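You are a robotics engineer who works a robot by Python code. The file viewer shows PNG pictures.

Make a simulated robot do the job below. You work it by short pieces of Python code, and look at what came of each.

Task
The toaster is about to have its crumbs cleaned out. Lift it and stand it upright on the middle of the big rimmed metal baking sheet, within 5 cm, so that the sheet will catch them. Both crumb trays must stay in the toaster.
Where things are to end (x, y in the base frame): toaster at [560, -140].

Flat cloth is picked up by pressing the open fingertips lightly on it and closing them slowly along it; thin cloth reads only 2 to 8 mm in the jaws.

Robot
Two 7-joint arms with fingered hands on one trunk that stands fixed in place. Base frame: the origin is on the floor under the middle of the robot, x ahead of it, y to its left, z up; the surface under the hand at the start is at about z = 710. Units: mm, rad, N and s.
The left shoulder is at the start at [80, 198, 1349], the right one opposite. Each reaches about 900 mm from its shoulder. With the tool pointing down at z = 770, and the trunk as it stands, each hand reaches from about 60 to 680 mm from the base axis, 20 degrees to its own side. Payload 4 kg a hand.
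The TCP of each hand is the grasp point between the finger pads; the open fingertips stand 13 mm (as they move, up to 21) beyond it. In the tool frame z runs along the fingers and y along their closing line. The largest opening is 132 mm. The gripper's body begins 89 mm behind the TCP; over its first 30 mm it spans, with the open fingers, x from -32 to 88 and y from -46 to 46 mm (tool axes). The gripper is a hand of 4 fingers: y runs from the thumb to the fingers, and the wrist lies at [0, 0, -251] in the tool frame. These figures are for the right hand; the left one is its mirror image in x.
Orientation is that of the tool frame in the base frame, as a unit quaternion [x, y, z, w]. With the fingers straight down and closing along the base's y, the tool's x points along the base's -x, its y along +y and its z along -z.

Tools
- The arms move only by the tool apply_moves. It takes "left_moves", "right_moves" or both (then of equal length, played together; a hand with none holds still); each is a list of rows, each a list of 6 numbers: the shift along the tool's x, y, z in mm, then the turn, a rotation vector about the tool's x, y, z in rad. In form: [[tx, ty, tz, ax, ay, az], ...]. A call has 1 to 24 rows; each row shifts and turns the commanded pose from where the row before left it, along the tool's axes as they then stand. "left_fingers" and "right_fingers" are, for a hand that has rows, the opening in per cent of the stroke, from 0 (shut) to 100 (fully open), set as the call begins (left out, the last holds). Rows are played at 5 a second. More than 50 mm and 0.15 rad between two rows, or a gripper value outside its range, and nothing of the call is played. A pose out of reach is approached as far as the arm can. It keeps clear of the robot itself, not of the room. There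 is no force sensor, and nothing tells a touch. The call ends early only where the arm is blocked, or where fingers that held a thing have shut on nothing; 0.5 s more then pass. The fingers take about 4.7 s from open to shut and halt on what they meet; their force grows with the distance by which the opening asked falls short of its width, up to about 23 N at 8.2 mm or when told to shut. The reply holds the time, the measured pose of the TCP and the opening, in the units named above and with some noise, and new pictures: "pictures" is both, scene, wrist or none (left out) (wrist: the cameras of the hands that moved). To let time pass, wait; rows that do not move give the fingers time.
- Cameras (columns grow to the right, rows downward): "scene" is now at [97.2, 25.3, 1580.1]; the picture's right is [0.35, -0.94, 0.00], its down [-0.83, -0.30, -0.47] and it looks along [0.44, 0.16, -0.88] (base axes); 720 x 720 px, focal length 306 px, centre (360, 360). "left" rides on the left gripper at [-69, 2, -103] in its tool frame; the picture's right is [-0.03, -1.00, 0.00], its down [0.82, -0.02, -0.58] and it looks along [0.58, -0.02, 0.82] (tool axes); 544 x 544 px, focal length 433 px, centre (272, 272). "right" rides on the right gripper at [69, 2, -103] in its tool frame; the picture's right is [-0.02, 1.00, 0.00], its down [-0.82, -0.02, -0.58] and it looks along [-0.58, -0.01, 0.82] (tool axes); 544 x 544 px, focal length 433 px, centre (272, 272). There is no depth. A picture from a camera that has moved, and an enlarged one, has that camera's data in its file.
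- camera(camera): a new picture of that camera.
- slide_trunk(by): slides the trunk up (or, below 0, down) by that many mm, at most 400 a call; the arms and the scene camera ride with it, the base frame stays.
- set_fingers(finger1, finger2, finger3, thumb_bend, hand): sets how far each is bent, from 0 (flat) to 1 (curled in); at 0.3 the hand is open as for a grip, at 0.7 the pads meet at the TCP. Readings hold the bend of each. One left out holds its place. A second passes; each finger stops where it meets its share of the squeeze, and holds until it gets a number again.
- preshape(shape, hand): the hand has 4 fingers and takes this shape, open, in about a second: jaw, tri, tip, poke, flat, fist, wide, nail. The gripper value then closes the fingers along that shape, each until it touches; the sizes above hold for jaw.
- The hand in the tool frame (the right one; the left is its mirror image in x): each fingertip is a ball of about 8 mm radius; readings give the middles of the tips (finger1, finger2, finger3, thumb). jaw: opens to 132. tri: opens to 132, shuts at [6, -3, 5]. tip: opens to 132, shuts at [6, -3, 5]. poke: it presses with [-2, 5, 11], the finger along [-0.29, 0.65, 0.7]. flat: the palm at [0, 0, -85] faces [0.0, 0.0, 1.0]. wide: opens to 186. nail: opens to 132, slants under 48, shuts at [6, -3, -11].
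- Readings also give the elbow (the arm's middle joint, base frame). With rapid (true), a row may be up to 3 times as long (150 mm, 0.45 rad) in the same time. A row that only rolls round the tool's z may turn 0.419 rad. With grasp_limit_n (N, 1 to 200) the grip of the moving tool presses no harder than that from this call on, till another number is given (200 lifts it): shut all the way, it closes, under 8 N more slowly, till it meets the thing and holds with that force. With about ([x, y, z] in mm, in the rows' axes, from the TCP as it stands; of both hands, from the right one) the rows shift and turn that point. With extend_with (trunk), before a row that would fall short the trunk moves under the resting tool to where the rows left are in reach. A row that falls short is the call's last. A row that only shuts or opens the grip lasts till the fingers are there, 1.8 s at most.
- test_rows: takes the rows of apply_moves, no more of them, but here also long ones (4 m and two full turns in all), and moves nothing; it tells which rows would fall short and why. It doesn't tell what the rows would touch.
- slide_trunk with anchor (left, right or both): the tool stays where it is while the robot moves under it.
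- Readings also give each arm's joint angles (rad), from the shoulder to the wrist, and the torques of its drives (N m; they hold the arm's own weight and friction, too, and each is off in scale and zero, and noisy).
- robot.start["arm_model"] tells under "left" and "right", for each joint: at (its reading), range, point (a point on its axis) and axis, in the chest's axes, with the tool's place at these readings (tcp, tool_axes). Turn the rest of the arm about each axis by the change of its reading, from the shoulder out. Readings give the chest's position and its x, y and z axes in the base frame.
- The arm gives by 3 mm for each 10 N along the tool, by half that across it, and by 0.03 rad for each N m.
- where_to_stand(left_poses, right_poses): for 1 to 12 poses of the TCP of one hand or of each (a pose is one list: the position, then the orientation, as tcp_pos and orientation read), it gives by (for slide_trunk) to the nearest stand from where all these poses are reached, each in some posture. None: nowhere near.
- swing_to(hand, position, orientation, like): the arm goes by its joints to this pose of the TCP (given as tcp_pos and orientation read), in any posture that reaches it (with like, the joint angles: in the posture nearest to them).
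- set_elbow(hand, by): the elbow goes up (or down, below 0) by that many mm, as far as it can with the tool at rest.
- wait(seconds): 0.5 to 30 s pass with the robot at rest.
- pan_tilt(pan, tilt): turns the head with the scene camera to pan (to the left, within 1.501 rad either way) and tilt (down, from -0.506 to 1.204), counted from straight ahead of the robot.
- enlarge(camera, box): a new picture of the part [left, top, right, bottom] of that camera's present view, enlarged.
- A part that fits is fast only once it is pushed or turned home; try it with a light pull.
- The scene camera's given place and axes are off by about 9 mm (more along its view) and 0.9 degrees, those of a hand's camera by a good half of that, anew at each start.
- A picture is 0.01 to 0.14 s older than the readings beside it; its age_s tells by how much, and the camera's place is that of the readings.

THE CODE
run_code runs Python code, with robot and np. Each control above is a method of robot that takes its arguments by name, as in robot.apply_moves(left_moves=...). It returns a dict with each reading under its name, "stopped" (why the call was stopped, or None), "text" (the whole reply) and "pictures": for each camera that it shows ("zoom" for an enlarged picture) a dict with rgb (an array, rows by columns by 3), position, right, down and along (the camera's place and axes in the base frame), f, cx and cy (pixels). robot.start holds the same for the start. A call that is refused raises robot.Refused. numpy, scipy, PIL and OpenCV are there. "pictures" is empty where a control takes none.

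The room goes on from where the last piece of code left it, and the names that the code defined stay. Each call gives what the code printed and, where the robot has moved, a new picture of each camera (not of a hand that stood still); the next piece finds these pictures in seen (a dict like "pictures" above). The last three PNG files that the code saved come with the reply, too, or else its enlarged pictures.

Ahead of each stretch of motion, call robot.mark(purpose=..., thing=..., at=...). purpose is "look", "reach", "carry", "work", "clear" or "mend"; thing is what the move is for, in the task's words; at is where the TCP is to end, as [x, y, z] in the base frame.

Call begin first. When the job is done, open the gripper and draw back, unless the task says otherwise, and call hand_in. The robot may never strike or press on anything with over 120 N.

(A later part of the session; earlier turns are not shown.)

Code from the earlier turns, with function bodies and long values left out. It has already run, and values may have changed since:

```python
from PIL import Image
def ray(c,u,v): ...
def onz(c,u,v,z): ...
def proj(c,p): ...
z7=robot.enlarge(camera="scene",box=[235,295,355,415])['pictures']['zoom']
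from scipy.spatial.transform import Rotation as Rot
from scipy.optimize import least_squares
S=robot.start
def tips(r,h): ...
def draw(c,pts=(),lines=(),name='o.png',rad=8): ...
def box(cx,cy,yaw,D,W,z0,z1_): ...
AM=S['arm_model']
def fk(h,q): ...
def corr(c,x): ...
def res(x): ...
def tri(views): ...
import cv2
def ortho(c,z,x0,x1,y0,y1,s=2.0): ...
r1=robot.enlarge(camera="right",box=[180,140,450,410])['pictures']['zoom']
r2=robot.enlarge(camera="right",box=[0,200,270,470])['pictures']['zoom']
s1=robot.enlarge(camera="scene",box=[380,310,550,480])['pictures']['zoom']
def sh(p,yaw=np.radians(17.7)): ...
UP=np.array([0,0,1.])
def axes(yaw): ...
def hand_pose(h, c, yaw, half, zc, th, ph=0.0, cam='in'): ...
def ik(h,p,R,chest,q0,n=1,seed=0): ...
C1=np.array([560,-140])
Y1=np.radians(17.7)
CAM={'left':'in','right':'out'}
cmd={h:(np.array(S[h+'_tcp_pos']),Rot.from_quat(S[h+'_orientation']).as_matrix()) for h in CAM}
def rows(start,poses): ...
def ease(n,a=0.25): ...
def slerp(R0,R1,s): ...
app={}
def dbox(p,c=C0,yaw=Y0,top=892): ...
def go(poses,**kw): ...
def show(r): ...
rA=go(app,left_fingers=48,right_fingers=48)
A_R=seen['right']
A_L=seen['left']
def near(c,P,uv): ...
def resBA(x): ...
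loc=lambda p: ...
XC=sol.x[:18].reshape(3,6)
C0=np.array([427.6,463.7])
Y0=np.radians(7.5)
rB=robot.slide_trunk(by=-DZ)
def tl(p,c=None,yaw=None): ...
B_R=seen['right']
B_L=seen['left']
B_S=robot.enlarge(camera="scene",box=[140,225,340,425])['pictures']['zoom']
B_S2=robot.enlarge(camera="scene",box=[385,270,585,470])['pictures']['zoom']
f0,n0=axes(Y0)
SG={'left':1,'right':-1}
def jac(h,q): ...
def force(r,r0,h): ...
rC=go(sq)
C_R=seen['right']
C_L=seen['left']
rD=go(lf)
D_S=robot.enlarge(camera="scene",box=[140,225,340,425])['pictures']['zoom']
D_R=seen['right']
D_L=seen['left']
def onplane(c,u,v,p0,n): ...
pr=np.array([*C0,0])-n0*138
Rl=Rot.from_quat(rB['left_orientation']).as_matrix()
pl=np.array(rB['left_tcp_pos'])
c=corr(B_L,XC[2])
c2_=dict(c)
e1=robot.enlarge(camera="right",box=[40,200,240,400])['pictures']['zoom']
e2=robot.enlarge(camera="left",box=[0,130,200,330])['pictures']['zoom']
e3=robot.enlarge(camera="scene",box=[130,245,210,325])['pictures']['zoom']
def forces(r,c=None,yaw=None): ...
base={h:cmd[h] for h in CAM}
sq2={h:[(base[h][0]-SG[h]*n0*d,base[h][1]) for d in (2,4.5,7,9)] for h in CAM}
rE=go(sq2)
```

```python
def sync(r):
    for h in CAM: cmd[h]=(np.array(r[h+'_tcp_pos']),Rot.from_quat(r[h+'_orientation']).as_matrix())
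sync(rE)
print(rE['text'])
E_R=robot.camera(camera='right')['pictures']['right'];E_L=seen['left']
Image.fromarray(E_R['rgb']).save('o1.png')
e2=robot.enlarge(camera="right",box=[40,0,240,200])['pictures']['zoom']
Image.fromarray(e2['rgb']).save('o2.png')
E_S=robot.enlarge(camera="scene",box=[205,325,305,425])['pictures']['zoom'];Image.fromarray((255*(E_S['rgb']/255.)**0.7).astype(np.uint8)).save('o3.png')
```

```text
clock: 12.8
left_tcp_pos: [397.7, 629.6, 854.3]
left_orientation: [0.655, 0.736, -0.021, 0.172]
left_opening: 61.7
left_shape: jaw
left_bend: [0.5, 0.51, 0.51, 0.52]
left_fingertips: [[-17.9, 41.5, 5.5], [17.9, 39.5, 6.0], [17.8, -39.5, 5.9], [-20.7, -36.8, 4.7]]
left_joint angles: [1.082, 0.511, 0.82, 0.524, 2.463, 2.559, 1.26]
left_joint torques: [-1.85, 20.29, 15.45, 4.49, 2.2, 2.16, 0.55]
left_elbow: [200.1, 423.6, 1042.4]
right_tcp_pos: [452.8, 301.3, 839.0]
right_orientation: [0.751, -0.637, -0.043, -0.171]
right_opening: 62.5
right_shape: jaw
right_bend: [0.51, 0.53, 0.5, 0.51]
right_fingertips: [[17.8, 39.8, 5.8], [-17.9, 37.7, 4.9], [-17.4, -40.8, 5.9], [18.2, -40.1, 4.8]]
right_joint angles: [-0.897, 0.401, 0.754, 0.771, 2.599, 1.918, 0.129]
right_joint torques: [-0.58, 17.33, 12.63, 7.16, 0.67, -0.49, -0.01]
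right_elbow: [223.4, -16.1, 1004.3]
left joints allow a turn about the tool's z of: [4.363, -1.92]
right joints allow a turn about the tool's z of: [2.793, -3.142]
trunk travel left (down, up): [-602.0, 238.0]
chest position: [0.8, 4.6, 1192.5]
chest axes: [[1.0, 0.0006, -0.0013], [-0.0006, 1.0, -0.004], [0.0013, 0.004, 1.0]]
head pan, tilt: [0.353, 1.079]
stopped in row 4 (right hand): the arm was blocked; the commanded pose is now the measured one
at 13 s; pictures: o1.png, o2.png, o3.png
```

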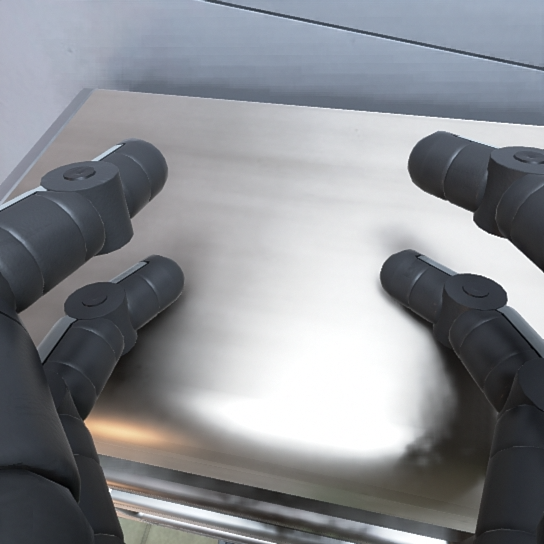

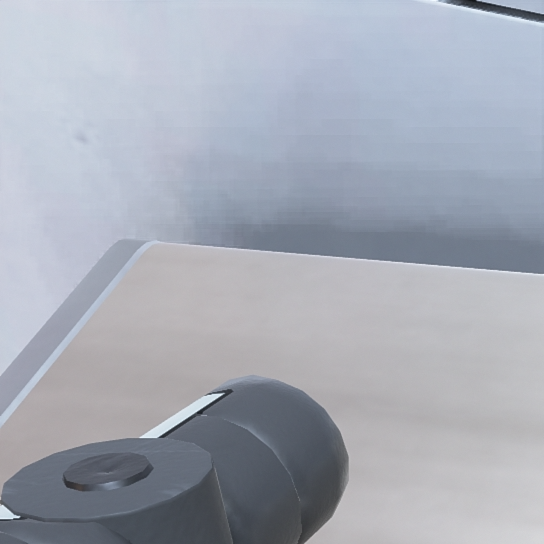

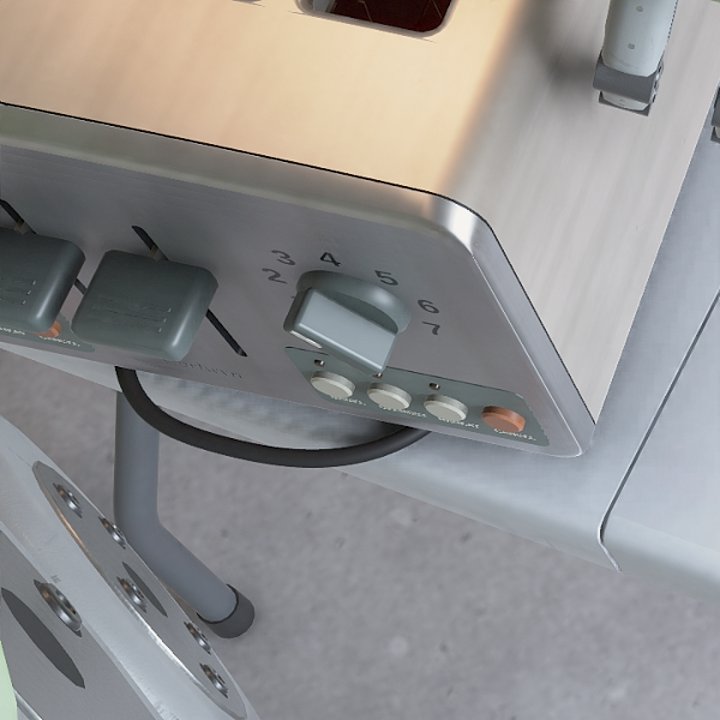

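```python
K0=lambda c:corr(c,XC[0]);K1=lambda c:corr(c,XC[1]);K2=lambda c:corr(c,XC[2])
print('crumb',tri([(K1(B_R),70,100),(K1(C_R),50,60),(K1(D_R),62,52),(K1(e2),80,137),(K0(z7),527,243)]))
print('sheet floor',tri([(K0(s1),103,181),(K1(r1),409,452),(K0(B_S2),95,199)]),tri([(K0(s1),558,194),(K1(r2),208,458),(K0(B_S2),545,212)]))
print('sheet speck',tri([(K1(r1),148,491),(K0(B_S2),284,219)]))
for z in (700,705,710,715):
    print(z,'seam R',[onz(K1(B_R),u,v,z)[:2] for u,v in [(0,20),(544,135)]],'S',[onz(K0(c),u,v,z)[:2] for c,u,v in [(z7,719,58),(z7,390,718),(E_S,719,313),(E_S,603,530)]])
for z in (716,720,724,728,732):
    print(z,'edge n: R',[tl(onz(K1(c),u,v,z))[0,1].round(1) for c,u,v in [(A_R,262,0),(A_R,540,19),(B_R,97,135),(B_R,400,168),(C_R,78,96),(C_R,400,129),(E_R,97,89),(E_R,544,126)]],
      'S',[tl(onz(K0(c),u,v,z))[0,1].round(1) for c,u,v in [(z7,384,661),(z7,520,258),(B_S,529,573),(E_S,597,423)]],'L',[tl(onz(K2(c),u,v,z))[0,1].round(1) for c,u,v in [(A_L,350,132),(B_L,300,111)]])
c=K1(E_R);print('E bottom',[tl(onplane(c,u,v,pr,n0))[0] for u,v in [(97,89),(544,126)]])
print('spot',[(tl(p),e) for p,e in [tri([(K1(B_R),383,363),(K1(C_R),399,333),(K0(z7),403,416)])]])
```

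```text
crumb (array([601.48, 354.29, 691.71]), [array([ 0.19, -2.13]), array([2.67, 2.16]), array([3.24, 1.66]), array([2.22, 5.87]), array([ 5.06, -4.  ])])
sheet floor (array([611.97,  66.1 , 719.09]), [array([0.16, 0.28]), array([ 0.68, -0.68]), array([ 0.32, -0.72])]) (array([ 722.25, -267.94,  715.73]), [array([0.2 , 0.84]), array([ 1.11, -0.02]), array([ 0.59, -0.63])])
sheet speck (array([646.82, -77.29, 714.04]), [array([-0.38,  0.17]), array([-0.38, -0.06])])
700 seam R [array([620.72, 308.29]), array([343.12, 306.84])] S [array([757.72, 295.75]), array([307.07, 304.24]), array([392.3 , 301.32]), array([299.25, 303.43])]
705 seam R [array([616.47, 305.03]), array([345.92, 303.6 ])] S [array([754.02, 294.24]), array([305.89, 302.68]), array([390.3 , 299.48]), array([297.88, 301.58])]
710 seam R [array([612.22, 301.76]), array([348.73, 300.37])] S [array([750.31, 292.73]), array([304.7 , 301.12]), array([388.29, 297.65]), array([296.51, 299.73])]
715 seam R [array([607.97, 298.49]), array([351.54, 297.14])] S [array([746.61, 291.22]), array([303.52, 299.56]), array([386.29, 295.81]), array([295.14, 297.88])]
716 edge n: R [np.float64(-133.1), np.float64(-132.9), np.float64(-126.2), np.float64(-127.6), np.float64(-128.5), np.float64(-128.2), np.float64(-124.5), np.float64(-126.7)] S [np.float64(-134.6), np.float64(-135.0), np.float64(-132.4), np.float64(-132.0)] L [np.float64(136.8), np.float64(136.6)]
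720 edge n: R [np.float64(-134.8), np.float64(-134.7), np.float64(-129.8), np.float64(-131.1), np.float64(-131.3), np.float64(-131.0), np.float64(-127.0), np.float64(-129.2)] S [np.float64(-135.8), np.float64(-136.1), np.float64(-133.8), np.float64(-133.4)] L [np.float64(137.0), np.float64(136.9)]
724 edge n: R [np.float64(-136.6), np.float64(-136.5), np.float64(-133.3), np.float64(-134.6), np.float64(-134.2), np.float64(-133.9), np.float64(-129.5), np.float64(-131.7)] S [np.float64(-136.9), np.float64(-137.3), np.float64(-135.2), np.float64(-134.8)] L [np.float64(137.2), np.float64(137.3)]
728 edge n: R [np.float64(-138.4), np.float64(-138.3), np.float64(-136.8), np.float64(-138.0), np.float64(-137.1), np.float64(-136.8), np.float64(-132.0), np.float64(-134.1)] S [np.float64(-138.1), np.float64(-138.5), np.float64(-136.7), np.float64(-136.2)] L [np.float64(137.4), np.float64(137.7)]
732 edge n: R [np.float64(-140.2), np.float64(-140.1), np.float64(-140.3), np.float64(-141.5), np.float64(-140.0), np.float64(-139.7), np.float64(-134.6), np.float64(-136.6)] S [np.float64(-139.3), np.float64(-139.6), np.float64(-138.1), np.float64(-137.6)] L [np.float64(137.7), np.float64(138.1)]
E bottom [array([ 117.56, -138.  ,  737.49]), array([ -93.14, -138.  ,  734.25])]
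spot [(array([[ -34.62, -139.23,  831.41]]), [array([-0.19,  0.42]), array([-0.01, -0.48]), array([0.02, 0.08])])]
at 13 s; pictures: none, as the robot has not moved
```

```python
E_S2=robot.enlarge(camera="scene",box=[140,225,340,425])['pictures']['zoom']
def track(a,b,pts,win=31):
    ga=cv2.cvtColor(a['rgb'],cv2.COLOR_RGB2GRAY);gb=cv2.cvtColor(b['rgb'],cv2.COLOR_RGB2GRAY)
    p=np.array(pts,np.float32).reshape(-1,1,2)
    q,st,err=cv2.calcOpticalFlowPyrLK(ga,gb,p,None,winSize=(win,win),maxLevel=2)
    return q.reshape(-1,2)
tp=[(240,122),(296,131),(308,134),(370,144),(398,149),(462,158),(476,161),(541,173),(447,379),(381,362),(364,358),(297,346),(266,338),(200,327),(186,322),(121,316)]
fp=[(398,556),(425,560),(454,565),(484,572),(354,537),(522,586)]
fixed=[(293,50),(622,21),(536,632),(345,662)]
P3=[onz(K0(B_S),u,v,892) for u,v in tp]+[onplane(K0(B_S),u,v,np.array([*C0,0])-f0*128,f0) for u,v in fp]
P3=np.array(P3);ctr=np.array([*C0,730.])
for nm,c in (('D',D_S),('E',E_S2)):
    q=track(B_S,c,tp+fp)
    print(nm,'fixed shift',track(B_S,c,fixed)-fixed,'predicted',np.array([proj(K0(c),onz(K0(B_S),u,v,713))-(u,v) for u,v in fixed[:3]]))
    def rs(x): return np.concatenate([proj(K0(c),ctr+x[:3]+Rot.from_rotvec(x[3:]).apply(p-ctr))-uv for p,uv in zip(P3,q)])
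    s=least_squares(rs,np.zeros(6),x_scale=[1,1,1,.01,.01,.01],loss='soft_l1')
    print(nm,'shift',s.x[:3],'rot',np.degrees(s.x[3:]),'rms',s.fun.std())
    print(q[len(tp):]-fp)
Image.fromarray(E_S2['rgb']).save('o1.png')
```

```text
D fixed shift [[1.09 1.33]
 [1.48 1.66]
 [2.05 3.56]
 [0.32 0.18]] predicted [[0.83 1.05]
 [1.19 1.35]
 [1.92 3.27]]
D shift [-0.1   1.86  3.45] rot [ 0.71 -0.64  0.46] rms 0.19581806709007005
[[0.79 1.74]
 [1.01 1.46]
 [1.24 1.51]
 [1.06 1.22]
 [0.12 1.62]
 [0.74 0.63]]
E fixed shift [[2.98 2.39]
 [2.33 2.9 ]
 [2.82 1.94]
 [1.07 0.5 ]] predicted [[2.79 2.08]
 [2.14 2.57]
 [2.77 1.7 ]]
E shift [ 1.11  2.43 -0.27] rot [-0.04 -0.04  0.49] rms 0.12476763670671345
[[ 2.98 -0.62]
 [ 2.87 -0.8 ]
 [ 2.88 -1.06]
 [ 2.55 -1.43]
 [ 2.9  -0.35]
 [ 2.44 -1.82]]
at 13 s; pictures: o1.png
```

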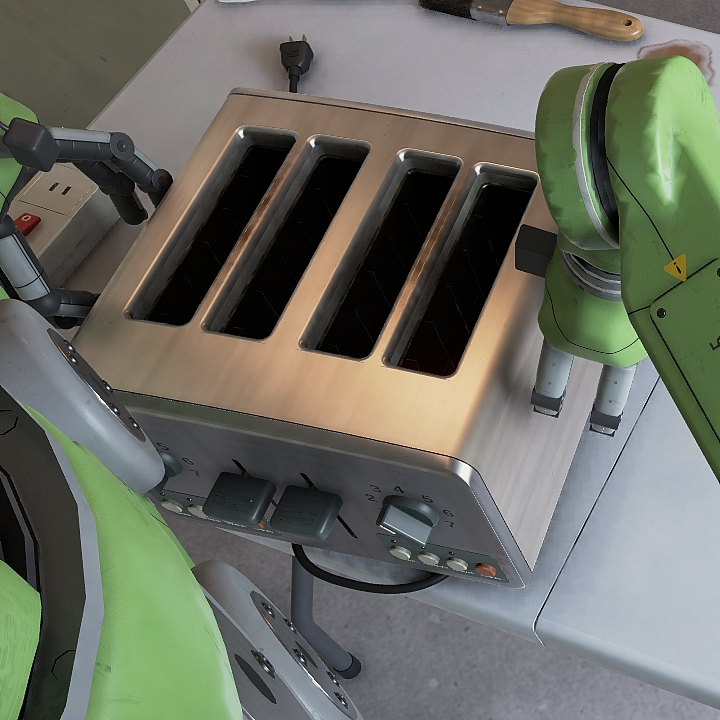

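```python
def rewarp(src,dst):
    H=np.array([[dst['f'],0,dst['cx']-.5],[0,dst['f'],dst['cy']-.5],[0,0,1]])@np.linalg.inv(np.array([[src['f'],0,src['cx']-.5],[0,src['f'],src['cy']-.5],[0,0,1]]))
    d=dict(src);d['rgb']=cv2.warpPerspective(cv2.GaussianBlur(src['rgb'],(0,0),0.8),H,dst['rgb'].shape[1::-1]);d['f'],d['cx'],d['cy']=dst['f'],dst['cx'],dst['cy'];return d
w=rewarp(e3,D_S)
pts=[(236,123),(120,318),(180,322),(228,88),(58,187),(24,222),(127,148)]
print(track(D_S,w,pts,21)-pts)
for c in (D_S,e3,E_S2): print(c['position'],c['age_s'])
for h,c in (('right',D_R),('right',e1),('left',D_L)):
    R=Rot.from_quat(rD[h+'_orientation']).as_matrix();print(h,R.T@(c['position']-rD[h+'_tcp_pos']),c['age_s'])
for h,c in (('right',C_R),('left',C_L)):
    R=Rot.from_quat(rC[h+'_orientation']).as_matrix();print(h,R.T@(c['position']-rC[h+'_tcp_pos']),c['age_s'])
```

```text
[[ -83.3  -168.53]
 [   2.9    -3.09]
 [   2.21   -2.81]
 [  -2.41   13.39]
 [  -0.32    0.11]
 [  -0.23    0.07]
 [  -0.49   -1.81]]
[ 101.6   31.5 1423.3] 0.038
[ 101.7   31.7 1423.3] 0.048
[  98.6   30.3 1423.9] 0.02
right [  69.32    2.05 -103.81] 0.025
right [  69.54    2.27 -104.02] 0.025
left [ -68.32    3.6  -104.32] 0.047
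right [  69.11    3.01 -103.19] 0.026
left [ -67.46    0.11 -103.15] 0.048
at 13 s; pictures: none, as the robot has not moved
```

```python
def chain(r,h):
    t,R,P,A=fk(h,r[h+'_joint angles']);M=np.array(r['chest axes']).T
    return np.vstack([P,t])@M.T+r['chest position'],A@M.T
a1=robot.enlarge(camera="scene",box=[0,180,220,400])['pictures']['zoom']
a2=robot.enlarge(camera="scene",box=[260,225,500,465])['pictures']['zoom']
for c,h,nm in ((a1,'left','o1.png'),(a2,'right','o2.png')):
    P,A=chain(rE,h);print(h,P,A[4:])
    ax=(P[5]-P[4])/np.linalg.norm(P[5]-P[4])
    draw(K0(c),[P[3],P[4],P[5]-ax*140,P[5]-ax*70,P[5]],[(P[i],P[i+1]) for i in range(2,7)],nm,rad=40)
```

```text
left [[  79.91  201.75 1292.01]
 [  79.78  201.35 1191.91]
 [ 118.28  273.37 1045.17]
 [ 198.73  425.08 1039.73]
 [ 247.44  516.7  1032.2 ]
 [ 340.86  692.79 1089.71]
 [ 356.79  674.89 1023.94]
 [ 397.89  628.42  853.58]] [[-0.45 -0.85 -0.28]
 [-0.89 -0.24  0.38]
 [-0.23  0.26  0.94]]
right [[  80.15 -193.35 1293.29]
 [  80.01 -193.67 1193.29]
 [ 120.81 -142.95 1038.54]
 [ 225.68  -11.57 1003.06]
 [ 290.55   69.8  1002.99]
 [ 411.84  222.15 1074.52]
 [ 422.61  243.97 1008.88]
 [ 450.27  300.57  838.88]] [[ 0.58  0.73  0.34]
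 [-0.19  0.95 -0.25]
 [ 0.15  0.31 -0.94]]
at 13 s; pictures: o1.png, o2.png
```

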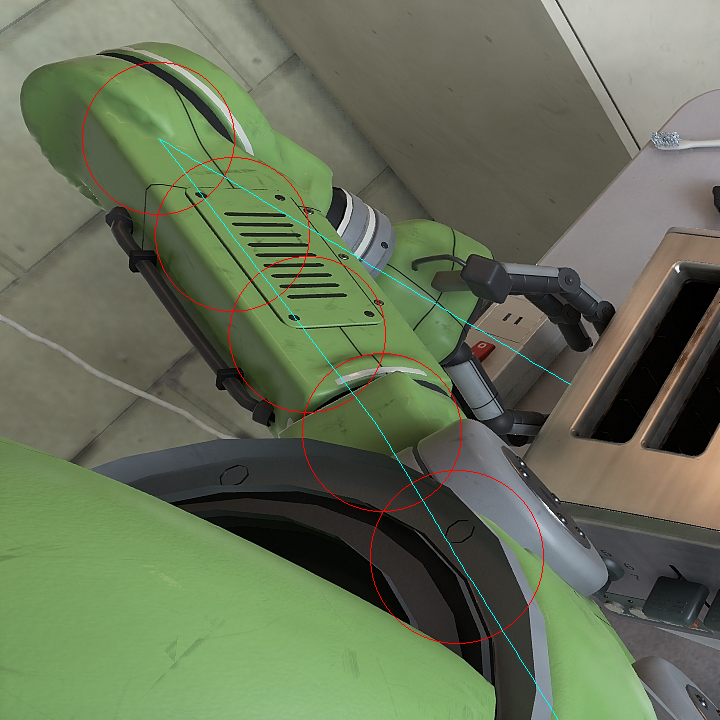

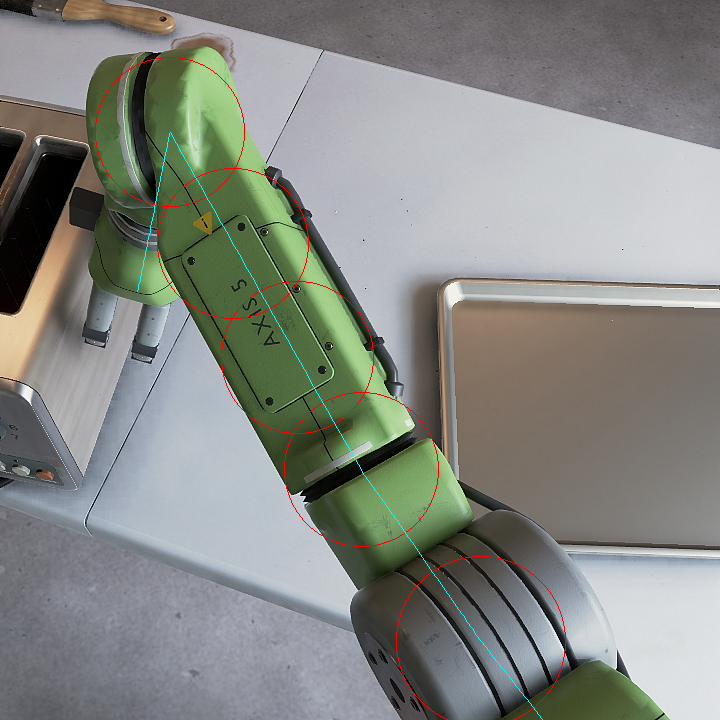

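```python
def toolray(c,r,h,u,v):
    R=Rot.from_quat(r[h+'_orientation']).as_matrix();o,d=ray(K0(c),u,v);return R.T@(o-r[h+'_tcp_pos']),R.T@d
for c,r,uvs in ((B_S,rB,[(583,256),(571,297),(617,265),(605,308)]),(E_S2,rE,[(524,225),(514,270)])):
    for uv in uvs:
        o,d=toolray(c,r,'right',*uv);print(uv,[o+d*(y-o[1])/d[1] for y in (-15,0,15)])
C0=np.array([428.7,466.1]);Y0=np.radians(8.0);HW=138.4;ZT=713.;f0,n0=axes(Y0)
def hook(h,c,yaw,half,zc,th,ph=0.):
    # half: inner tips' centres from the mid-plane; zc: their height
    f,n=axes(yaw);o=n*SG[h];dn=-UP*np.cos(ph)+f*np.sin(ph)
    z=-o*np.sin(th)+dn*np.cos(th);inn=-o*np.cos(th)-dn*np.sin(th)
    x=inn if h=='left' else -inn
    return np.array([c[0],c[1],zc])+o*half-inn*18-z*13,np.array([x,np.cross(z,x),z]).T
def dik(h,q,p,R,ch,steps=12):
    lo,hi=np.array(AM[h]['range']).T;q=np.array(q,float);t0,R0,_,_=fk(h,q)
    for s in list(np.linspace(0,1,steps+1)[1:])+[1]*6:
        pp=t0+(p-ch-t0)*s;RR=slerp(R0,R,s)
        for _ in range(3):
            t,Rt,_,_=fk(h,q);e=np.concatenate([(pp-t)/1000,Rot.from_matrix(RR@Rt.T).as_rotvec()]);J=jac(h,q)
            q=np.clip(q+J.T@np.linalg.solve(J@J.T+1e-4*np.eye(6),e),lo+.01,hi-.01)
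    return q,np.linalg.norm(fk(h,q)[0]+ch-p)
ch0=np.array([1,2,1349.])
for h in CAM:
    q=S[h+'_joint angles']
    for p,R in app[h]: q,e=dik(h,q,p,R,ch0,2)
    print('policy check',h,q,rA[h+'_joint angles'])
def clear(h,q,ch,c,yaw,lift):
    t,R,P,A=fk(h,q);P=P+ch;m=1e9
    for i in (2,3,4):
        for s in np.linspace(0,1,12): m=min(m,dbox(P[i]+(P[i+1]-P[i])*s,c,yaw,892+lift)-42)
    for s in (-1,1): m=min(m,dbox(P[3]+A[3]*25*s,c,yaw,892+lift)-45)
    return m
for zch in (1190,1160,1130):
  for th in (18,22,25):
    ch=np.array([1,3,zch]);q=np.array(rE['left_joint angles']);q[6]-=np.pi;out=[]
    for c,y,hf,l in [(C0,8,152,0),(C0,8,142,0),(C0,8,142,20),((450,420),10,142,25),((470,360),13,142,35),((490,290),15,142,45),((520,150),17,142,45),((560,-136),17.8,142,45)]:
        q,e=dik('left',q,*hook('left',c,np.radians(y),hf,721+l,np.radians(th)),ch);out.append((round(e),round(clear('left',q,ch,c,np.radians(y),l))))
    print(zch,th,out)
```

```text
(583, 256) [array([ -53.2 ,  -15.  , -112.06]), array([ -52.72,   -0.  , -145.56]), array([ -52.23,   15.  , -179.07])]
(571, 297) [array([-53.86, -15.  , -47.34]), array([-53.34,   0.  , -84.49]), array([ -52.82,   15.  , -121.64])]
(617, 265) [array([ -33.62,  -15.  , -115.17]), array([ -34.24,    0.  , -148.5 ]), array([ -34.87,   15.  , -181.82])]
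(605, 308) [array([-31.99, -15.  , -47.42]), array([-32.7 ,   0.  , -84.56]), array([ -33.41,   15.  , -121.7 ])]
(524, 225) [array([ -54.4 ,  -15.  , -113.63]), array([ -50.36,    0.  , -145.69]), array([ -46.31,   15.  , -177.74])]
(514, 270) [array([-60.31, -15.  , -47.43]), array([-55.94,   0.  , -83.1 ]), array([ -51.57,   15.  , -118.76])]
Traceback (most recent call last):
  File "code25", line 25, in <module>
    for p,R in app[h]: q,e=dik(h,q,p,R,ch0,2)
                           ~~~^^^^^^^^^^^^^^^
  File "code25", line 20, in dik
    q=np.clip(q+J.T@np.linalg.solve(J@J.T+1e-4*np.eye(6),e),lo+.01,hi-.01)
                                    ~~~~~^~~~~~~~~~~~~~~
ValueError: operands could not be broadcast together with shapes (7,7) (6,6)
at 13 s; pictures: none, as the robot has not moved
```

```python
def dik(h,q,p,R,ch,steps=8):
    lo,hi=np.array(AM[h]['range']).T;q=np.array(q,float);t0,R0,_,_=fk(h,q)
    for s in list(np.linspace(0,1,steps+1)[1:])+[1]*4:
        pp=t0+(p-ch-t0)*s;RR=slerp(R0,R,s)
        for _ in range(2):
            t,Rt,_,_=fk(h,q);e=np.concatenate([(pp-t)/1000,Rot.from_matrix(RR@Rt.T).as_rotvec()]);J=jac(h,q).T
            q=np.clip(q+J.T@np.linalg.solve(J@J.T+3e-4*np.eye(6),e),lo+.01,hi-.01)
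    return q,np.linalg.norm(fk(h,q)[0]+ch-p)
for h in CAM:
    q=S[h+'_joint angles']
    for p,R in app[h]: q,e=dik(h,q,p,R,ch0,2)
    print('policy check',h,q,rA[h+'_joint angles'])
def clear(h,q,ch,c,yaw,lift):
    t,R,P,A=fk(h,q);P=P+ch;m=1e9
    for i in (2,3,4):
        for s in np.linspace(0,1,12): m=min(m,dbox(P[i]+(P[i+1]-P[i])*s,c,yaw,892+lift)-42)
    for s in (-1,1): m=min(m,dbox(P[3]+A[3]*25*s,c,yaw,892+lift)-45)
    return m
for zch in (1190,1160,1130):
  for th in (18,22,25):
    ch=np.array([1,3,zch]);q=np.array(rE['left_joint angles']);q[6]-=np.pi;out=[]
    for c,y,hf,l in [(C0,8,152,0),(C0,8,142,0),(C0,8,142,20),((450,420),10,142,25),((470,360),13,142,35),((490,290),15,142,45),((520,150),17,142,45),((560,-136),17.8,142,45)]:
        q,e=dik('left',q,*hook('left',c,np.radians(y),hf,721+l,np.radians(th)),ch);out.append((round(e),round(clear('left',q,ch,c,np.radians(y),l))))
    print(zch,th,out)
```

```text
policy check left [1.11 0.76 0.5  0.44 2.63 2.37 1.31] [1.112, 0.747, 0.532, 0.408, 2.632, 2.367, 1.312]
policy check right [-0.85  0.26  0.8   0.88  2.67  1.88  0.11] [-0.845, 0.253, 0.812, 0.869, 2.674, 1.876, 0.106]
1190 18 [(0, 56), (0, 47), (0, 40), (0, 20), (0, 2), (0, 0), (0, 42), (0, 85)]
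1190 22 [(11, 55), (3, 59), (0, 67), (781, 315), (285, 222), (57, 67), (269, 67), (339, 286)]
1190 25 [(20, 71), (15, 47), (7, 53), (0, 10), (0, -13), (1, 6), (0, 58), (0, 103)]
1160 18 [(0, 41), (0, 36), (0, 28), (0, 9), (0, -6), (0, -4), (0, 40), (0, 85)]
1160 22 [(1, 56), (0, 45), (0, 37), (0, 17), (0, 0), (0, 5), (0, 51), (0, 95)]
1160 25 [(12, 44), (4, 51), (0, 56), (709, 335), (53, 54), (73, 64), (260, 77), (309, 206)]
1130 18 [(0, 28), (0, 23), (0, 15), (0, 0), (0, -11), (0, -6), (0, 40), (0, 85)]
1130 22 [(0, 37), (0, 30), (0, 23), (0, 3), (0, -10), (0, 1), (0, 50), (0, 95)]
1130 25 [(3, 46), (0, 27), (0, 12), (0, -16), (0, -14), (0, 6), (0, 58), (0, 103)]
at 13 s; pictures: none, as the robot has not moved
```

```python
for zch,th in ((1190,20),(1170,21)):
  for path in ([(C0,8,150),(C0,8,142),((465,430),12,142),((505,385),16,142),((535,320),18,142),((555,240),18,142),((562,120),18,142),((560,-136),17.8,142)],
               [(C0,8,150),(C0,8,142),((455,425),13,142),((480,370),18,142),((505,305),20,142),((530,220),20,142),((550,100),19,142),((560,-136),17.8,142)],
               [(C0,8,150),(C0,8,142),((465,425),8,142),((505,370),10,142),((535,305),14,142),((555,220),17,142),((560,100),18,142),((560,-136),17.8,142)]):
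    ch=np.array([1,3,zch]);q=np.array(rE['left_joint angles']);q[6]-=np.pi;qr=np.array(rE['right_joint angles']);out=[]
    for c,y,hf in path:
        q,e=dik('left',q,*hook('left',c,np.radians(y),hf,721,np.radians(th)),ch)
        pr_,Rr=hook('right',c,np.radians(y),hf,721,np.radians(28));qr,er=dik('right',qr,pr_,Rr,ch)
        out.append((round(e),round(clear('left',q,ch,c,np.radians(y),0)),round(er),round(np.hypot(pr_[0]-80,pr_[1]+195))))
    print(zch,th,out,q,qr)
```

```text
1190 20 [(2, 62, 47, 616), (0, 51, 45, 622), (0, 32, 53, 626), (0, 20, 66, 632), (0, 21, 65, 620), (0, 35, 47, 595), (0, 65, 14, 556), (0, 90, 6, 539)] [-0.24  0.05  0.42  1.46  2.69  2.15 -0.12] [ 0.35  1.18 -0.21  0.33  2.85  1.98 -1.36]
1190 20 [(2, 62, 47, 616), (0, 51, 45, 622), (0, 25, 50, 618), (0, 9, 51, 609), (0, 15, 43, 593), (0, 37, 27, 569), (0, 72, 1, 542), (0, 90, 6, 539)] [-0.24  0.04  0.43  1.45  2.69  2.15 -0.12] [ 0.35  1.18 -0.21  0.33  2.85  1.98 -1.36]
1190 20 [(2, 62, 47, 616), (0, 51, 45, 622), (0, 38, 44, 613), (0, 23, 46, 607), (0, 19, 47, 601), (0, 37, 37, 583), (0, 71, 7, 549), (0, 90, 6, 539)] [-0.24  0.05  0.42  1.46  2.69  2.15 -0.12] [ 0.35  1.18 -0.21  0.33  2.85  1.98 -1.36]
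1170 21 [(0, 55, 41, 616), (0, 45, 38, 622), (0, 29, 45, 626), (0, 19, 55, 632), (0, 21, 53, 620), (0, 36, 35, 595), (0, 67, 1, 556), (0, 93, 0, 539)] [-0.23 -0.04  0.62  1.37  2.7   2.17 -0.13] [ 0.35  1.13 -0.23  0.53  2.77  2.16 -1.41]
1170 21 [(0, 55, 41, 616), (0, 45, 38, 622), (0, 23, 42, 618), (0, 9, 41, 609), (0, 17, 33, 593), (0, 39, 16, 569), (0, 74, 0, 542), (0, 93, 0, 539)] [-0.23 -0.05  0.64  1.35  2.7   2.16 -0.13] [ 0.35  1.12 -0.21  0.53  2.77  2.16 -1.41]
1170 21 [(0, 55, 41, 616), (0, 45, 38, 622), (0, 35, 37, 613), (0, 21, 38, 607), (0, 19, 37, 601), (0, 39, 26, 583), (0, 73, 0, 549), (0, 93, 0, 539)] [-0.23 -0.04  0.62  1.37  2.7   2.17 -0.13] [ 0.35  1.12 -0.21  0.53  2.77  2.16 -1.41]
at 13 s; pictures: none, as the robot has not moved
```

```python
from scipy.optimize import lsq_linear
def dik(h,q,p,R,ch,steps=6):
    lo,hi=np.array(AM[h]['range']).T;q=np.array(q,float);t0,R0,_,_=fk(h,q)
    for s in list(np.linspace(0,1,steps+1)[1:])+[1]*3:
        pp=t0+(p-ch-t0)*s;RR=slerp(R0,R,s)
        for _ in range(2):
            t,Rt,_,_=fk(h,q);e=np.concatenate([(pp-t)/1000,Rot.from_matrix(RR@Rt.T).as_rotvec()]);J=jac(h,q).T
            q=q+lsq_linear(np.vstack([J,0.017*np.eye(7)]),np.r_[e,np.zeros(7)],bounds=(np.maximum(lo+.04-q,-.3),np.minimum(hi-.04-q,.3)),method='bvls').x
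    return q,np.linalg.norm(fk(h,q)[0]+ch-p)
path=[(C0,8,150),(C0,8,142),((465,428),10,142),((505,378),13,142),((537,312),16,142),((555,230),18,142),((562,110),18,142),((560,-136),17.8,142)]
for zch in (1190,1170):
  for thr in (22,28,35):
    ch=np.array([1,3,zch]);qr=np.array(rE['right_joint angles']);out=[]
    for c,y,hf in path:
        pr_,Rr=hook('right',c,np.radians(y),hf,721,np.radians(thr));qr,er=dik('right',qr,pr_,Rr,ch)
        out.append((round(er),float(qr[4].round(2)),round(fk('right',qr)[2][3][2]+zch),round(clear('right',qr,ch,c,np.radians(y),0))))
    print(zch,thr,out)
```

```text
1190 22 [(26, 2.82, 944, 119), (28, 2.82, 946, 114), (34, 2.82, 950, 117), (39, 2.82, 959, 118), (35, 2.82, 967, 113), (21, 2.82, 974, 97), (0, 2.78, 971, 64), (0, 2.68, 1008, 35)]
1190 28 [(65, 2.82, 921, 158), (66, 2.82, 923, 152), (72, 2.82, 927, 155), (75, 2.82, 937, 155), (69, 2.82, 946, 144), (51, 2.82, 953, 117), (18, 2.82, 961, 79), (5, 2.82, 1044, 56)]
1190 35 [(115, 2.82, 907, 201), (117, 2.82, 908, 196), (122, 2.82, 913, 202), (123, 2.82, 922, 200), (112, 2.82, 932, 180), (88, 2.82, 940, 148), (48, 2.82, 950, 101), (28, 2.82, 1036, 55)]
1170 22 [(13, 2.82, 931, 111), (16, 2.82, 934, 106), (21, 2.82, 938, 109), (27, 2.82, 947, 111), (24, 2.82, 957, 107), (8, 2.82, 963, 91), (0, 2.72, 949, 59), (0, 2.6, 981, 21)]
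1170 28 [(52, 2.82, 906, 150), (55, 2.82, 909, 145), (60, 2.82, 914, 147), (64, 2.82, 923, 147), (58, 2.82, 934, 138), (40, 2.82, 942, 112), (5, 2.82, 951, 74), (0, 2.77, 1023, 45)]
1170 35 [(103, 2.82, 892, 194), (105, 2.82, 893, 188), (110, 2.82, 898, 194), (111, 2.82, 908, 193), (100, 2.82, 918, 173), (76, 2.82, 926, 141), (37, 2.82, 938, 95), (20, 2.82, 1031, 52)]
at 13 s; pictures: none, as the robot has not moved
```

```python
def sim(path,zch,thl,thr,ql=None):
    ch=np.array([1,3,zch]);q=np.array(rE['left_joint angles']);q[6]-=np.pi;qr=np.array(rE['right_joint angles']);o1=[];o2=[]
    if ql is not None: q=np.array(ql)
    for c,y,hf in path:
        y=np.radians(y)
        q,e=dik('left',q,*hook('left',c,y,hf,721,np.radians(thl)),ch,3);qr,er=dik('right',qr,*hook('right',c,y,hf,721,np.radians(thr)),ch,3)
        o1.append((round(e),round(clear('left',q,ch,c,y,0))));o2.append((round(er),float(qr[4].round(2)),round(clear('right',qr,ch,c,y,0))))
        if hf==150: print('   q',q,qr)
    print(zch,thl,thr,'L',o1,'\n      R',o2)
pA=[(C0,8,150),(C0,8,142),((468,428),8,142),((510,378),9,142),((545,312),12,142),((565,230),16,142),((568,110),18,142),((560,-136),17.8,142)]
for zch,thl,thr in ((1170,21,18),(1150,22,19),(1150,24,20)):
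    sim(pA,zch,thl,thr)
sim(pA,1150,22,19,ql=[1.08,0.7,0.8,0.1,2.46,2.56,-1.9])
```

```text
q [ 1.03  1.14 -0.06  0.3   2.67  2.06 -1.6 ] [-0.83  0.64  0.3   0.75  2.82  1.8   0.13]
1170 21 18 L [(0, 54), (0, 45), (0, 38), (0, 27), (0, 22), (0, 37), (0, 71), (0, 93)] 
      R [(0, 2.82, 92), (0, 2.82, 85), (0, 2.82, 85), (0, 2.82, 85), (0, 2.82, 85), (0, 2.79, 85), (0, 2.67, 52), (0, 2.54, 17)]
   q [ 1.04  1.09  0.04  0.31  2.62  2.17 -1.65] [-0.82  0.58  0.45  0.69  2.82  1.83  0.12]
1150 22 19 L [(0, 46), (0, 38), (0, 30), (0, 20), (0, 17), (0, 37), (0, 72), (0, 95)] 
      R [(0, 2.82, 94), (0, 2.82, 88), (0, 2.82, 88), (0, 2.82, 88), (0, 2.82, 88), (0, 2.79, 86), (0, 2.69, 54), (0, 2.56, 19)]
   q [ 1.05  1.27 -0.21  0.33  2.67  2.12 -1.64] [-0.81  0.61  0.33  0.81  2.82  1.86  0.1 ]
1150 24 20 L [(4, 52), (1, 41), (0, 21), (0, 7), (0, 10), (0, 38), (0, 77), (0, 101)] 
      R [(0, 2.82, 97), (0, 2.82, 90), (0, 2.82, 90), (0, 2.82, 90), (0, 2.82, 90), (0, 2.79, 87), (0, 2.67, 53), (0, 2.52, 12)]
   q [ 1.04  1.09  0.05  0.28  2.63  2.15 -1.64] [-0.82  0.58  0.45  0.69  2.82  1.83  0.12]
1150 22 19 L [(0, 47), (0, 40), (0, 33), (0, 22), (0, 20), (0, 38), (0, 73), (0, 95)] 
      R [(0, 2.82, 94), (0, 2.82, 88), (0, 2.82, 88), (0, 2.82, 88), (0, 2.82, 88), (0, 2.79, 86), (0, 2.69, 54), (0, 2.56, 19)]
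at 13 s; pictures: none, as the robot has not moved
```

```python
THK={'left':np.radians(20.5),'right':np.radians(18.5)};DZ2=32
def Rz(a): return Rot.from_rotvec([0,0,a]).as_matrix()
re={}
n=13
for h in CAM:
    p0,R0=cmd[h];p1,R1=hook(h,C0,Y0,160,835,THK[h]);L=[]
    for k,s in enumerate(ease(n,0.25)):
        t=(k+1)/n
        if h=='left':
            roll=np.r_[0,ease(n-2,0.2),1][k]
            out=np.interp(k+1,[0,1,2,3,4,n-4,n-3,n-2,n-1,n],[0,10,22,31,35,33,28,18,7,0])
            L.append((p0+(p1-p0)*s+n0*out+UP*out*0.5-f0*out*0.5,slerp(R0,R1@Rz(-np.pi),s*s)@Rz(np.pi*roll)))
        else:
            out=np.interp(k+1,[0,1,3,n],[0,4,11,0])
            L.append((p0+(p1-p0)*s-n0*out,slerp(R0,R1,s)))
    re[h]=L
rr=np.array(rows(cmd['left'],re['left']));print(rr)
pts=[(a,b*y,z) for a in (-18,18) for b in(-1,1) for y,z in ((40,5),(52,-14),(63,-42))]
print([round(min(dbox(p+R@np.array(x),C0,Y0) for x in pts)-9) for p,R in re['left']])
print([round(min(dbox(p+R@np.array([-88,y,-89]),C0,Y0) for y in(-15,15))) for p,R in re['left']])
full={h:list(re[h])+[hook(h,c,np.radians(y),hf-(0 if hf==150 else 8),721+DZ2+(-4 if hf==150 else 6),THK[h]) for c,y,hf in pA]+[hook(h,C1,Y1,145,721+DZ2-55,THK[h])] for h in CAM}
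print(robot.test_rows(left_moves=rows(cmd['left'],full['left']),right_moves=rows(cmd['right'],full['right']))['text'])
```

```text
[[ 8.23 -3.8  -8.33  0.   -0.   -0.  ]
 [10.4  -4.41 -9.72  0.   -0.    0.08]
 [ 8.33 -3.77 -6.87  0.   -0.    0.24]
 [ 4.5  -2.58 -2.4   0.01 -0.01  0.35]
 [ 1.7  -0.45  1.33  0.   -0.01  0.35]
 [ 1.45 -1.01  1.31  0.   -0.02  0.35]
 [ 1.04 -1.45  1.29 -0.01 -0.02  0.35]
 [ 0.5  -1.73  1.27 -0.02 -0.02  0.35]
 [-0.1  -1.82  1.23 -0.03 -0.01  0.35]
 [ 3.37 -1.09  5.03 -0.03 -0.01  0.35]
 [ 7.56 -3.03  8.92 -0.03  0.    0.23]
 [ 7.96 -5.09  9.42 -0.02  0.01  0.08]
 [ 5.04 -3.6   5.85 -0.01  0.   -0.  ]]
[11, 21, 23, 19, 12, 13, 14, 16, 24, 30, 30, 23, 16]
[73, 76, 75, 74, 75, 85, 107, 134, 159, 174, 173, 164, 157]
every row is in reach
left fingertips at the last pose, as now bent (base frame): [[469.0, 14.0, 698.0], [481.0, -17.0, 711.0], [556.0, 7.0, 711.0], [543.0, 40.0, 698.0]]
right fingertips at the last pose, as now bent (base frame): [[574.0, -325.0, 689.0], [567.0, -292.0, 700.0], [641.0, -268.0, 700.0], [650.0, -301.0, 689.0]]
at 13 s; pictures: scene
```

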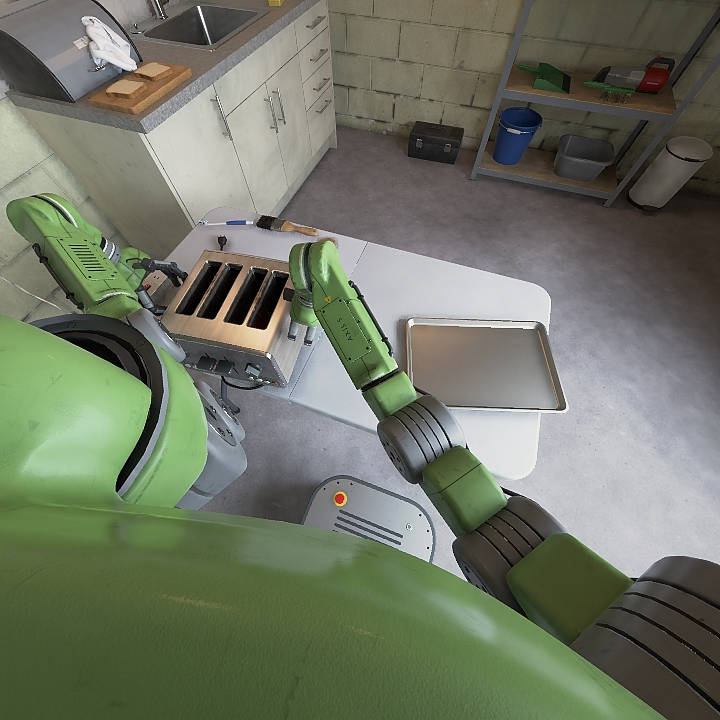

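```python
p0,R0=cmd['left'];p1,R1=hook('left',C0,Y0,160,835,THK['left'])
pm=p0+n0*42+UP*14-f0*14
dr=[0,0.06,0.14]+[0]*7+[0.13,0.08,0.03,0];dr[3:10]=[(np.pi-sum(dr))/7]*7;roll=np.cumsum(dr)
L=[]
for k in range(14):
    if k<3: p=p0+(pm-p0)*[.3,.72,1][k];s=0
    elif k<10: p=pm;s=0
    else: s=[.2,.5,.8,1][k-10];p=pm+(p1-pm)*s
    L.append((p,slerp(R0,R1@Rz(-np.pi),s)@Rz(roll[k])))
p0,R0=cmd['right'];p1,R1=hook('right',C0,Y0,160,835,THK['right'])
Rr=[(p0+(p1-p0)*s-n0*10*min(1,(k+1)/3)*(1-s),slerp(R0,R1,s)) for k,s in enumerate(ease(14))]
print([round(min(dbox(p+R@np.array(x),C0,Y0) for x in pts)-9) for p,R in L],dr[3])
print([round(min(dbox(p+R@np.array(x),C0,Y0) for x in pts)-9) for p,R in Rr])
robot.mark(purpose="mend",thing="toaster",at=[float(v) for v in hook('right',C0,Y0,142,721,THK['right'])[0]])
rF=go({'left':L,'right':Rr});show(rF)
for h in CAM: print(h,tl(tips(rF,h)))
```

```text
[13, 29, 35, 24, 15, 13, 14, 14, 22, 34, 33, 28, 21, 16] 0.38594180765568475
[4, 8, 11, 12, 12, 13, 13, 14, 14, 14, 15, 15, 15, 16]
stopped None clock 16.4 chest [2.2, 3.7, 1189.4]
left [406.5 643.7 838.9] err [ 3.05 -2.05 -1.97] rot err deg [-0.82 -0.16  0.1 ] open 63.1
  tips [[-18.3, 40.0, 5.6], [17.9, 39.5, 6.0], [17.8, -39.5, 5.9], [-18.6, -39.5, 5.7]]
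  q [1.042, 1.037, 0.454, 0.035, 2.546, 2.283, -1.707] tau [0.37, 26.75, 17.17, 5.87, 0.42, 0.21, 0.03] elbow [240.7, 468.1, 1126.7]
right [453.7 286.6 841.4] err [-0.22 -0.07 -0.22] rot err deg [ 0.6  -0.2  -0.48] open 64.0
  tips [[17.8, 39.8, 5.8], [-17.6, 40.4, 5.4], [-18.7, -40.5, 4.9], [18.2, -40.1, 4.8]]
  q [-0.808, 0.501, 0.735, 0.648, 2.714, 2.04, 0.044] tau [0.05, 18.05, 12.11, 6.38, 0.23, -0.07, -0.08] elbow [253.9, -16.7, 1018.4]
left [[-37.28 193.9  827.  ]
 [-36.74 160.04 839.79]
 [ 42.26 160.3  839.91]
 [ 42.22 194.28 826.85]]
right [[ -40.09 -195.83  829.91]
 [ -40.47 -162.49  841.85]
 [  40.43 -162.3   843.07]
 [  39.79 -197.2   831.11]]
at 16 s; pictures: scene, right, left
```

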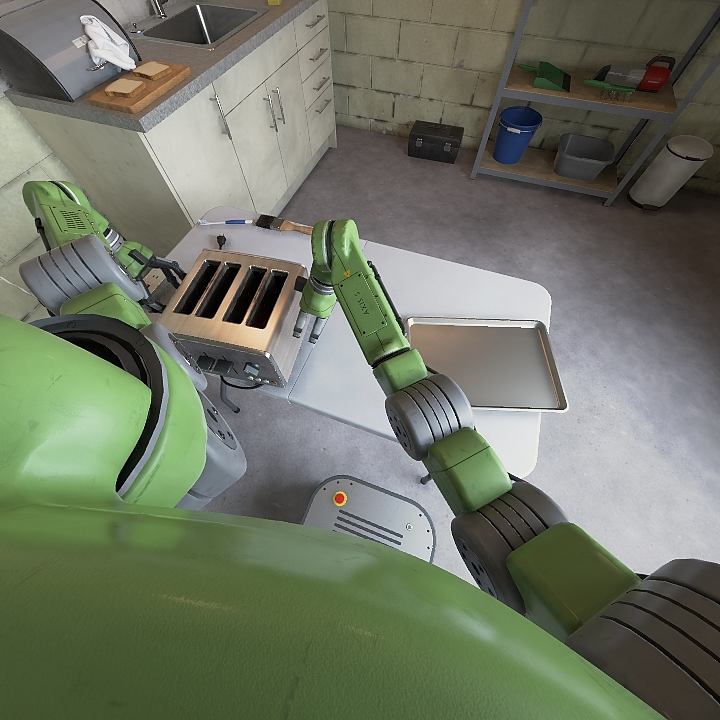

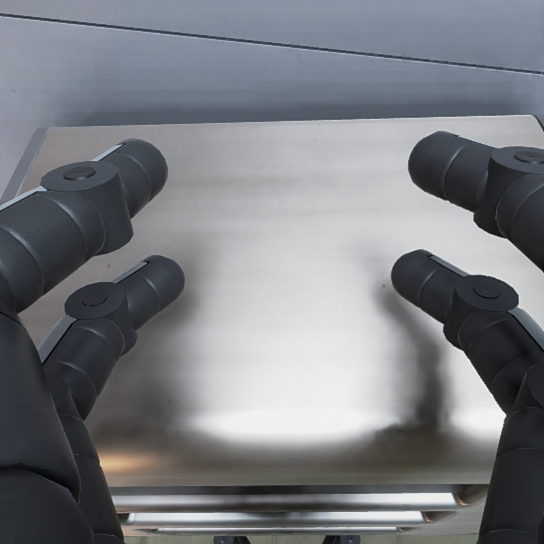

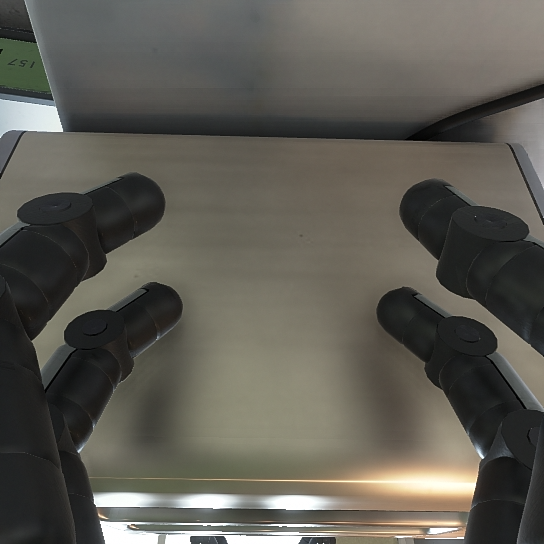

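```python
F_R=seen['right'];F_L=seen['left']
robot.mark(purpose="reach",thing="toaster",at=[float(v) for v in hook('right',C0,Y0,142,721,THK['right'])[0]])
for h in ('right','left'):
    r=robot.preshape(shape='wide',hand=h);print(r['stopped'],r[h+'_fingertips'],r[h+'_bend'])
    r=robot.set_fingers(finger2=0,finger3=0,hand=h);print(r['stopped'],r[h+'_fingertips'],r[h+'_bend'])
    T=np.array(r[h+'_fingertips'])
    if T[1:3,2].min()-T[[0,3],2].max()<18: print('shape not as planned');break
rG=r
```

```text
None [[18.6, 101.8, -11.2], [-18.5, 101.5, -12.6], [-18.8, -102.2, -12.2], [17.8, -96.4, -10.6]] [0.03, 0.03, 0.03, 0.25]
None [[17.7, 102.3, -13.9], [-18.0, 103.7, -13.0], [-17.9, -103.6, -14.3], [17.7, -100.7, -13.7]] [0.02, 0.0, 0.0, 0.0]
shape not as planned
at 19 s; pictures: scene, right
```

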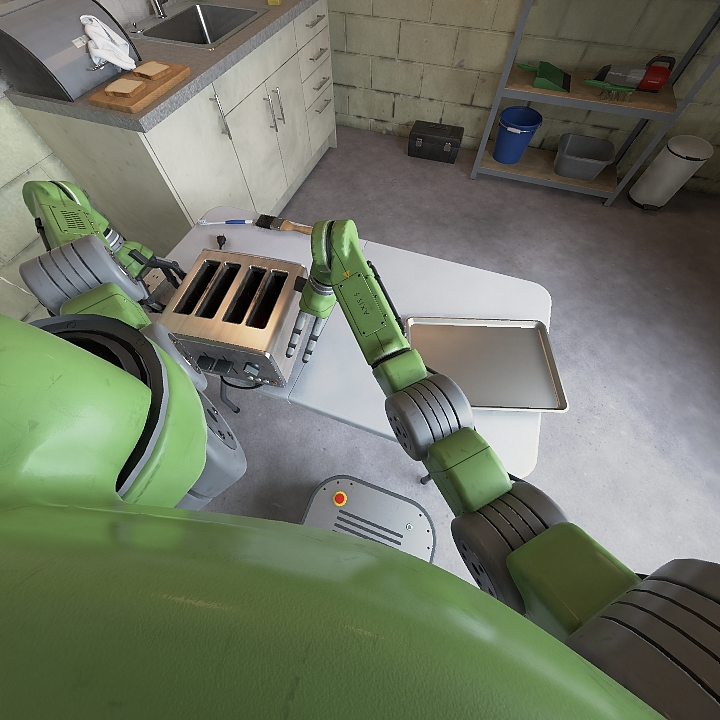

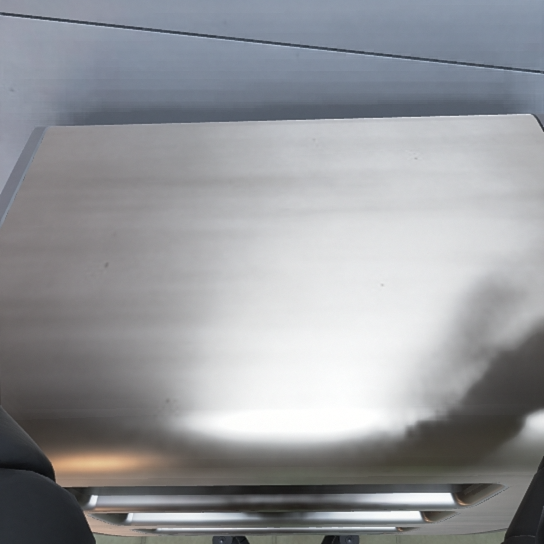

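```python
for h in ('left','right'):
    r=robot.preshape(shape='flat',hand=h);print(r['stopped'],r[h+'_fingertips'],r[h+'_bend'])
    if np.array(r[h+'_fingertips'])[1:3,2].min()<10 or max(r[h+'_bend'])<0.1: print('flat not as planned');break
    r=robot.set_fingers(finger1=0,thumb_bend=0,hand=h);print(r['stopped'],r[h+'_fingertips'],r[h+'_bend'])
    T=np.array(r[h+'_fingertips'])
    if T[1:3,2].min()-T[[0,3],2].max()<18: print('shape not as planned');break
rG=r
```

```text
None [[-17.8, 29.9, 16.0], [18.1, 13.4, 13.5], [18.6, -12.9, 14.7], [-19.2, 19.7, 4.1]] [0.53, 0.62, 0.62, 0.73]
None [[-17.8, 36.2, 15.2], [18.0, 8.7, 13.7], [17.8, -8.5, 13.6], [-17.9, -47.6, 13.3]] [0.48, 0.64, 0.64, 0.3]
shape not as planned
at 21 s; pictures: scene, left
```

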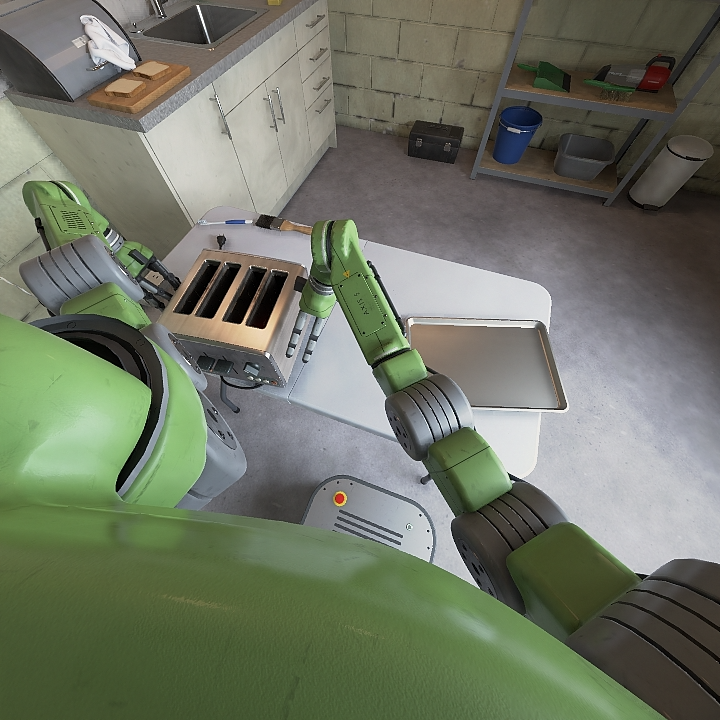

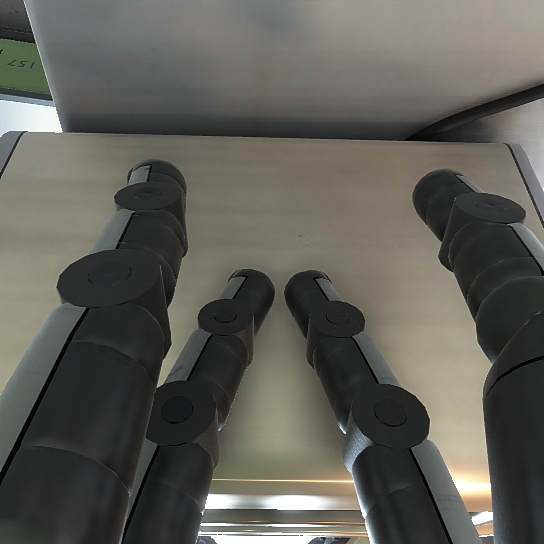

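```python
r=robot.set_fingers(finger2=0.42,finger3=0.42,hand='right');print(r['stopped'],r['right_fingertips'],r['right_bend'],'| left',r['left_fingertips'],r['left_bend'])
a1=robot.enlarge(camera="scene",box=[90,220,200,330])['pictures']['zoom']
a2=robot.enlarge(camera="scene",box=[255,255,365,365])['pictures']['zoom']
rG=r
```

```text
None [[17.7, 102.3, -13.9], [-17.5, 87.4, -0.3], [-18.8, -75.9, 4.5], [17.7, -100.7, -13.7]] [0.02, 0.16, 0.28, 0.0] | left [[-17.8, 36.2, 15.2], [18.0, 8.7, 13.7], [17.8, -8.5, 13.6], [-18.4, -104.7, -14.3]] [0.48, 0.64, 0.64, 0.16]
at 23 s; pictures: scene, left, 050_zoom.png, 051_zoom.png
```

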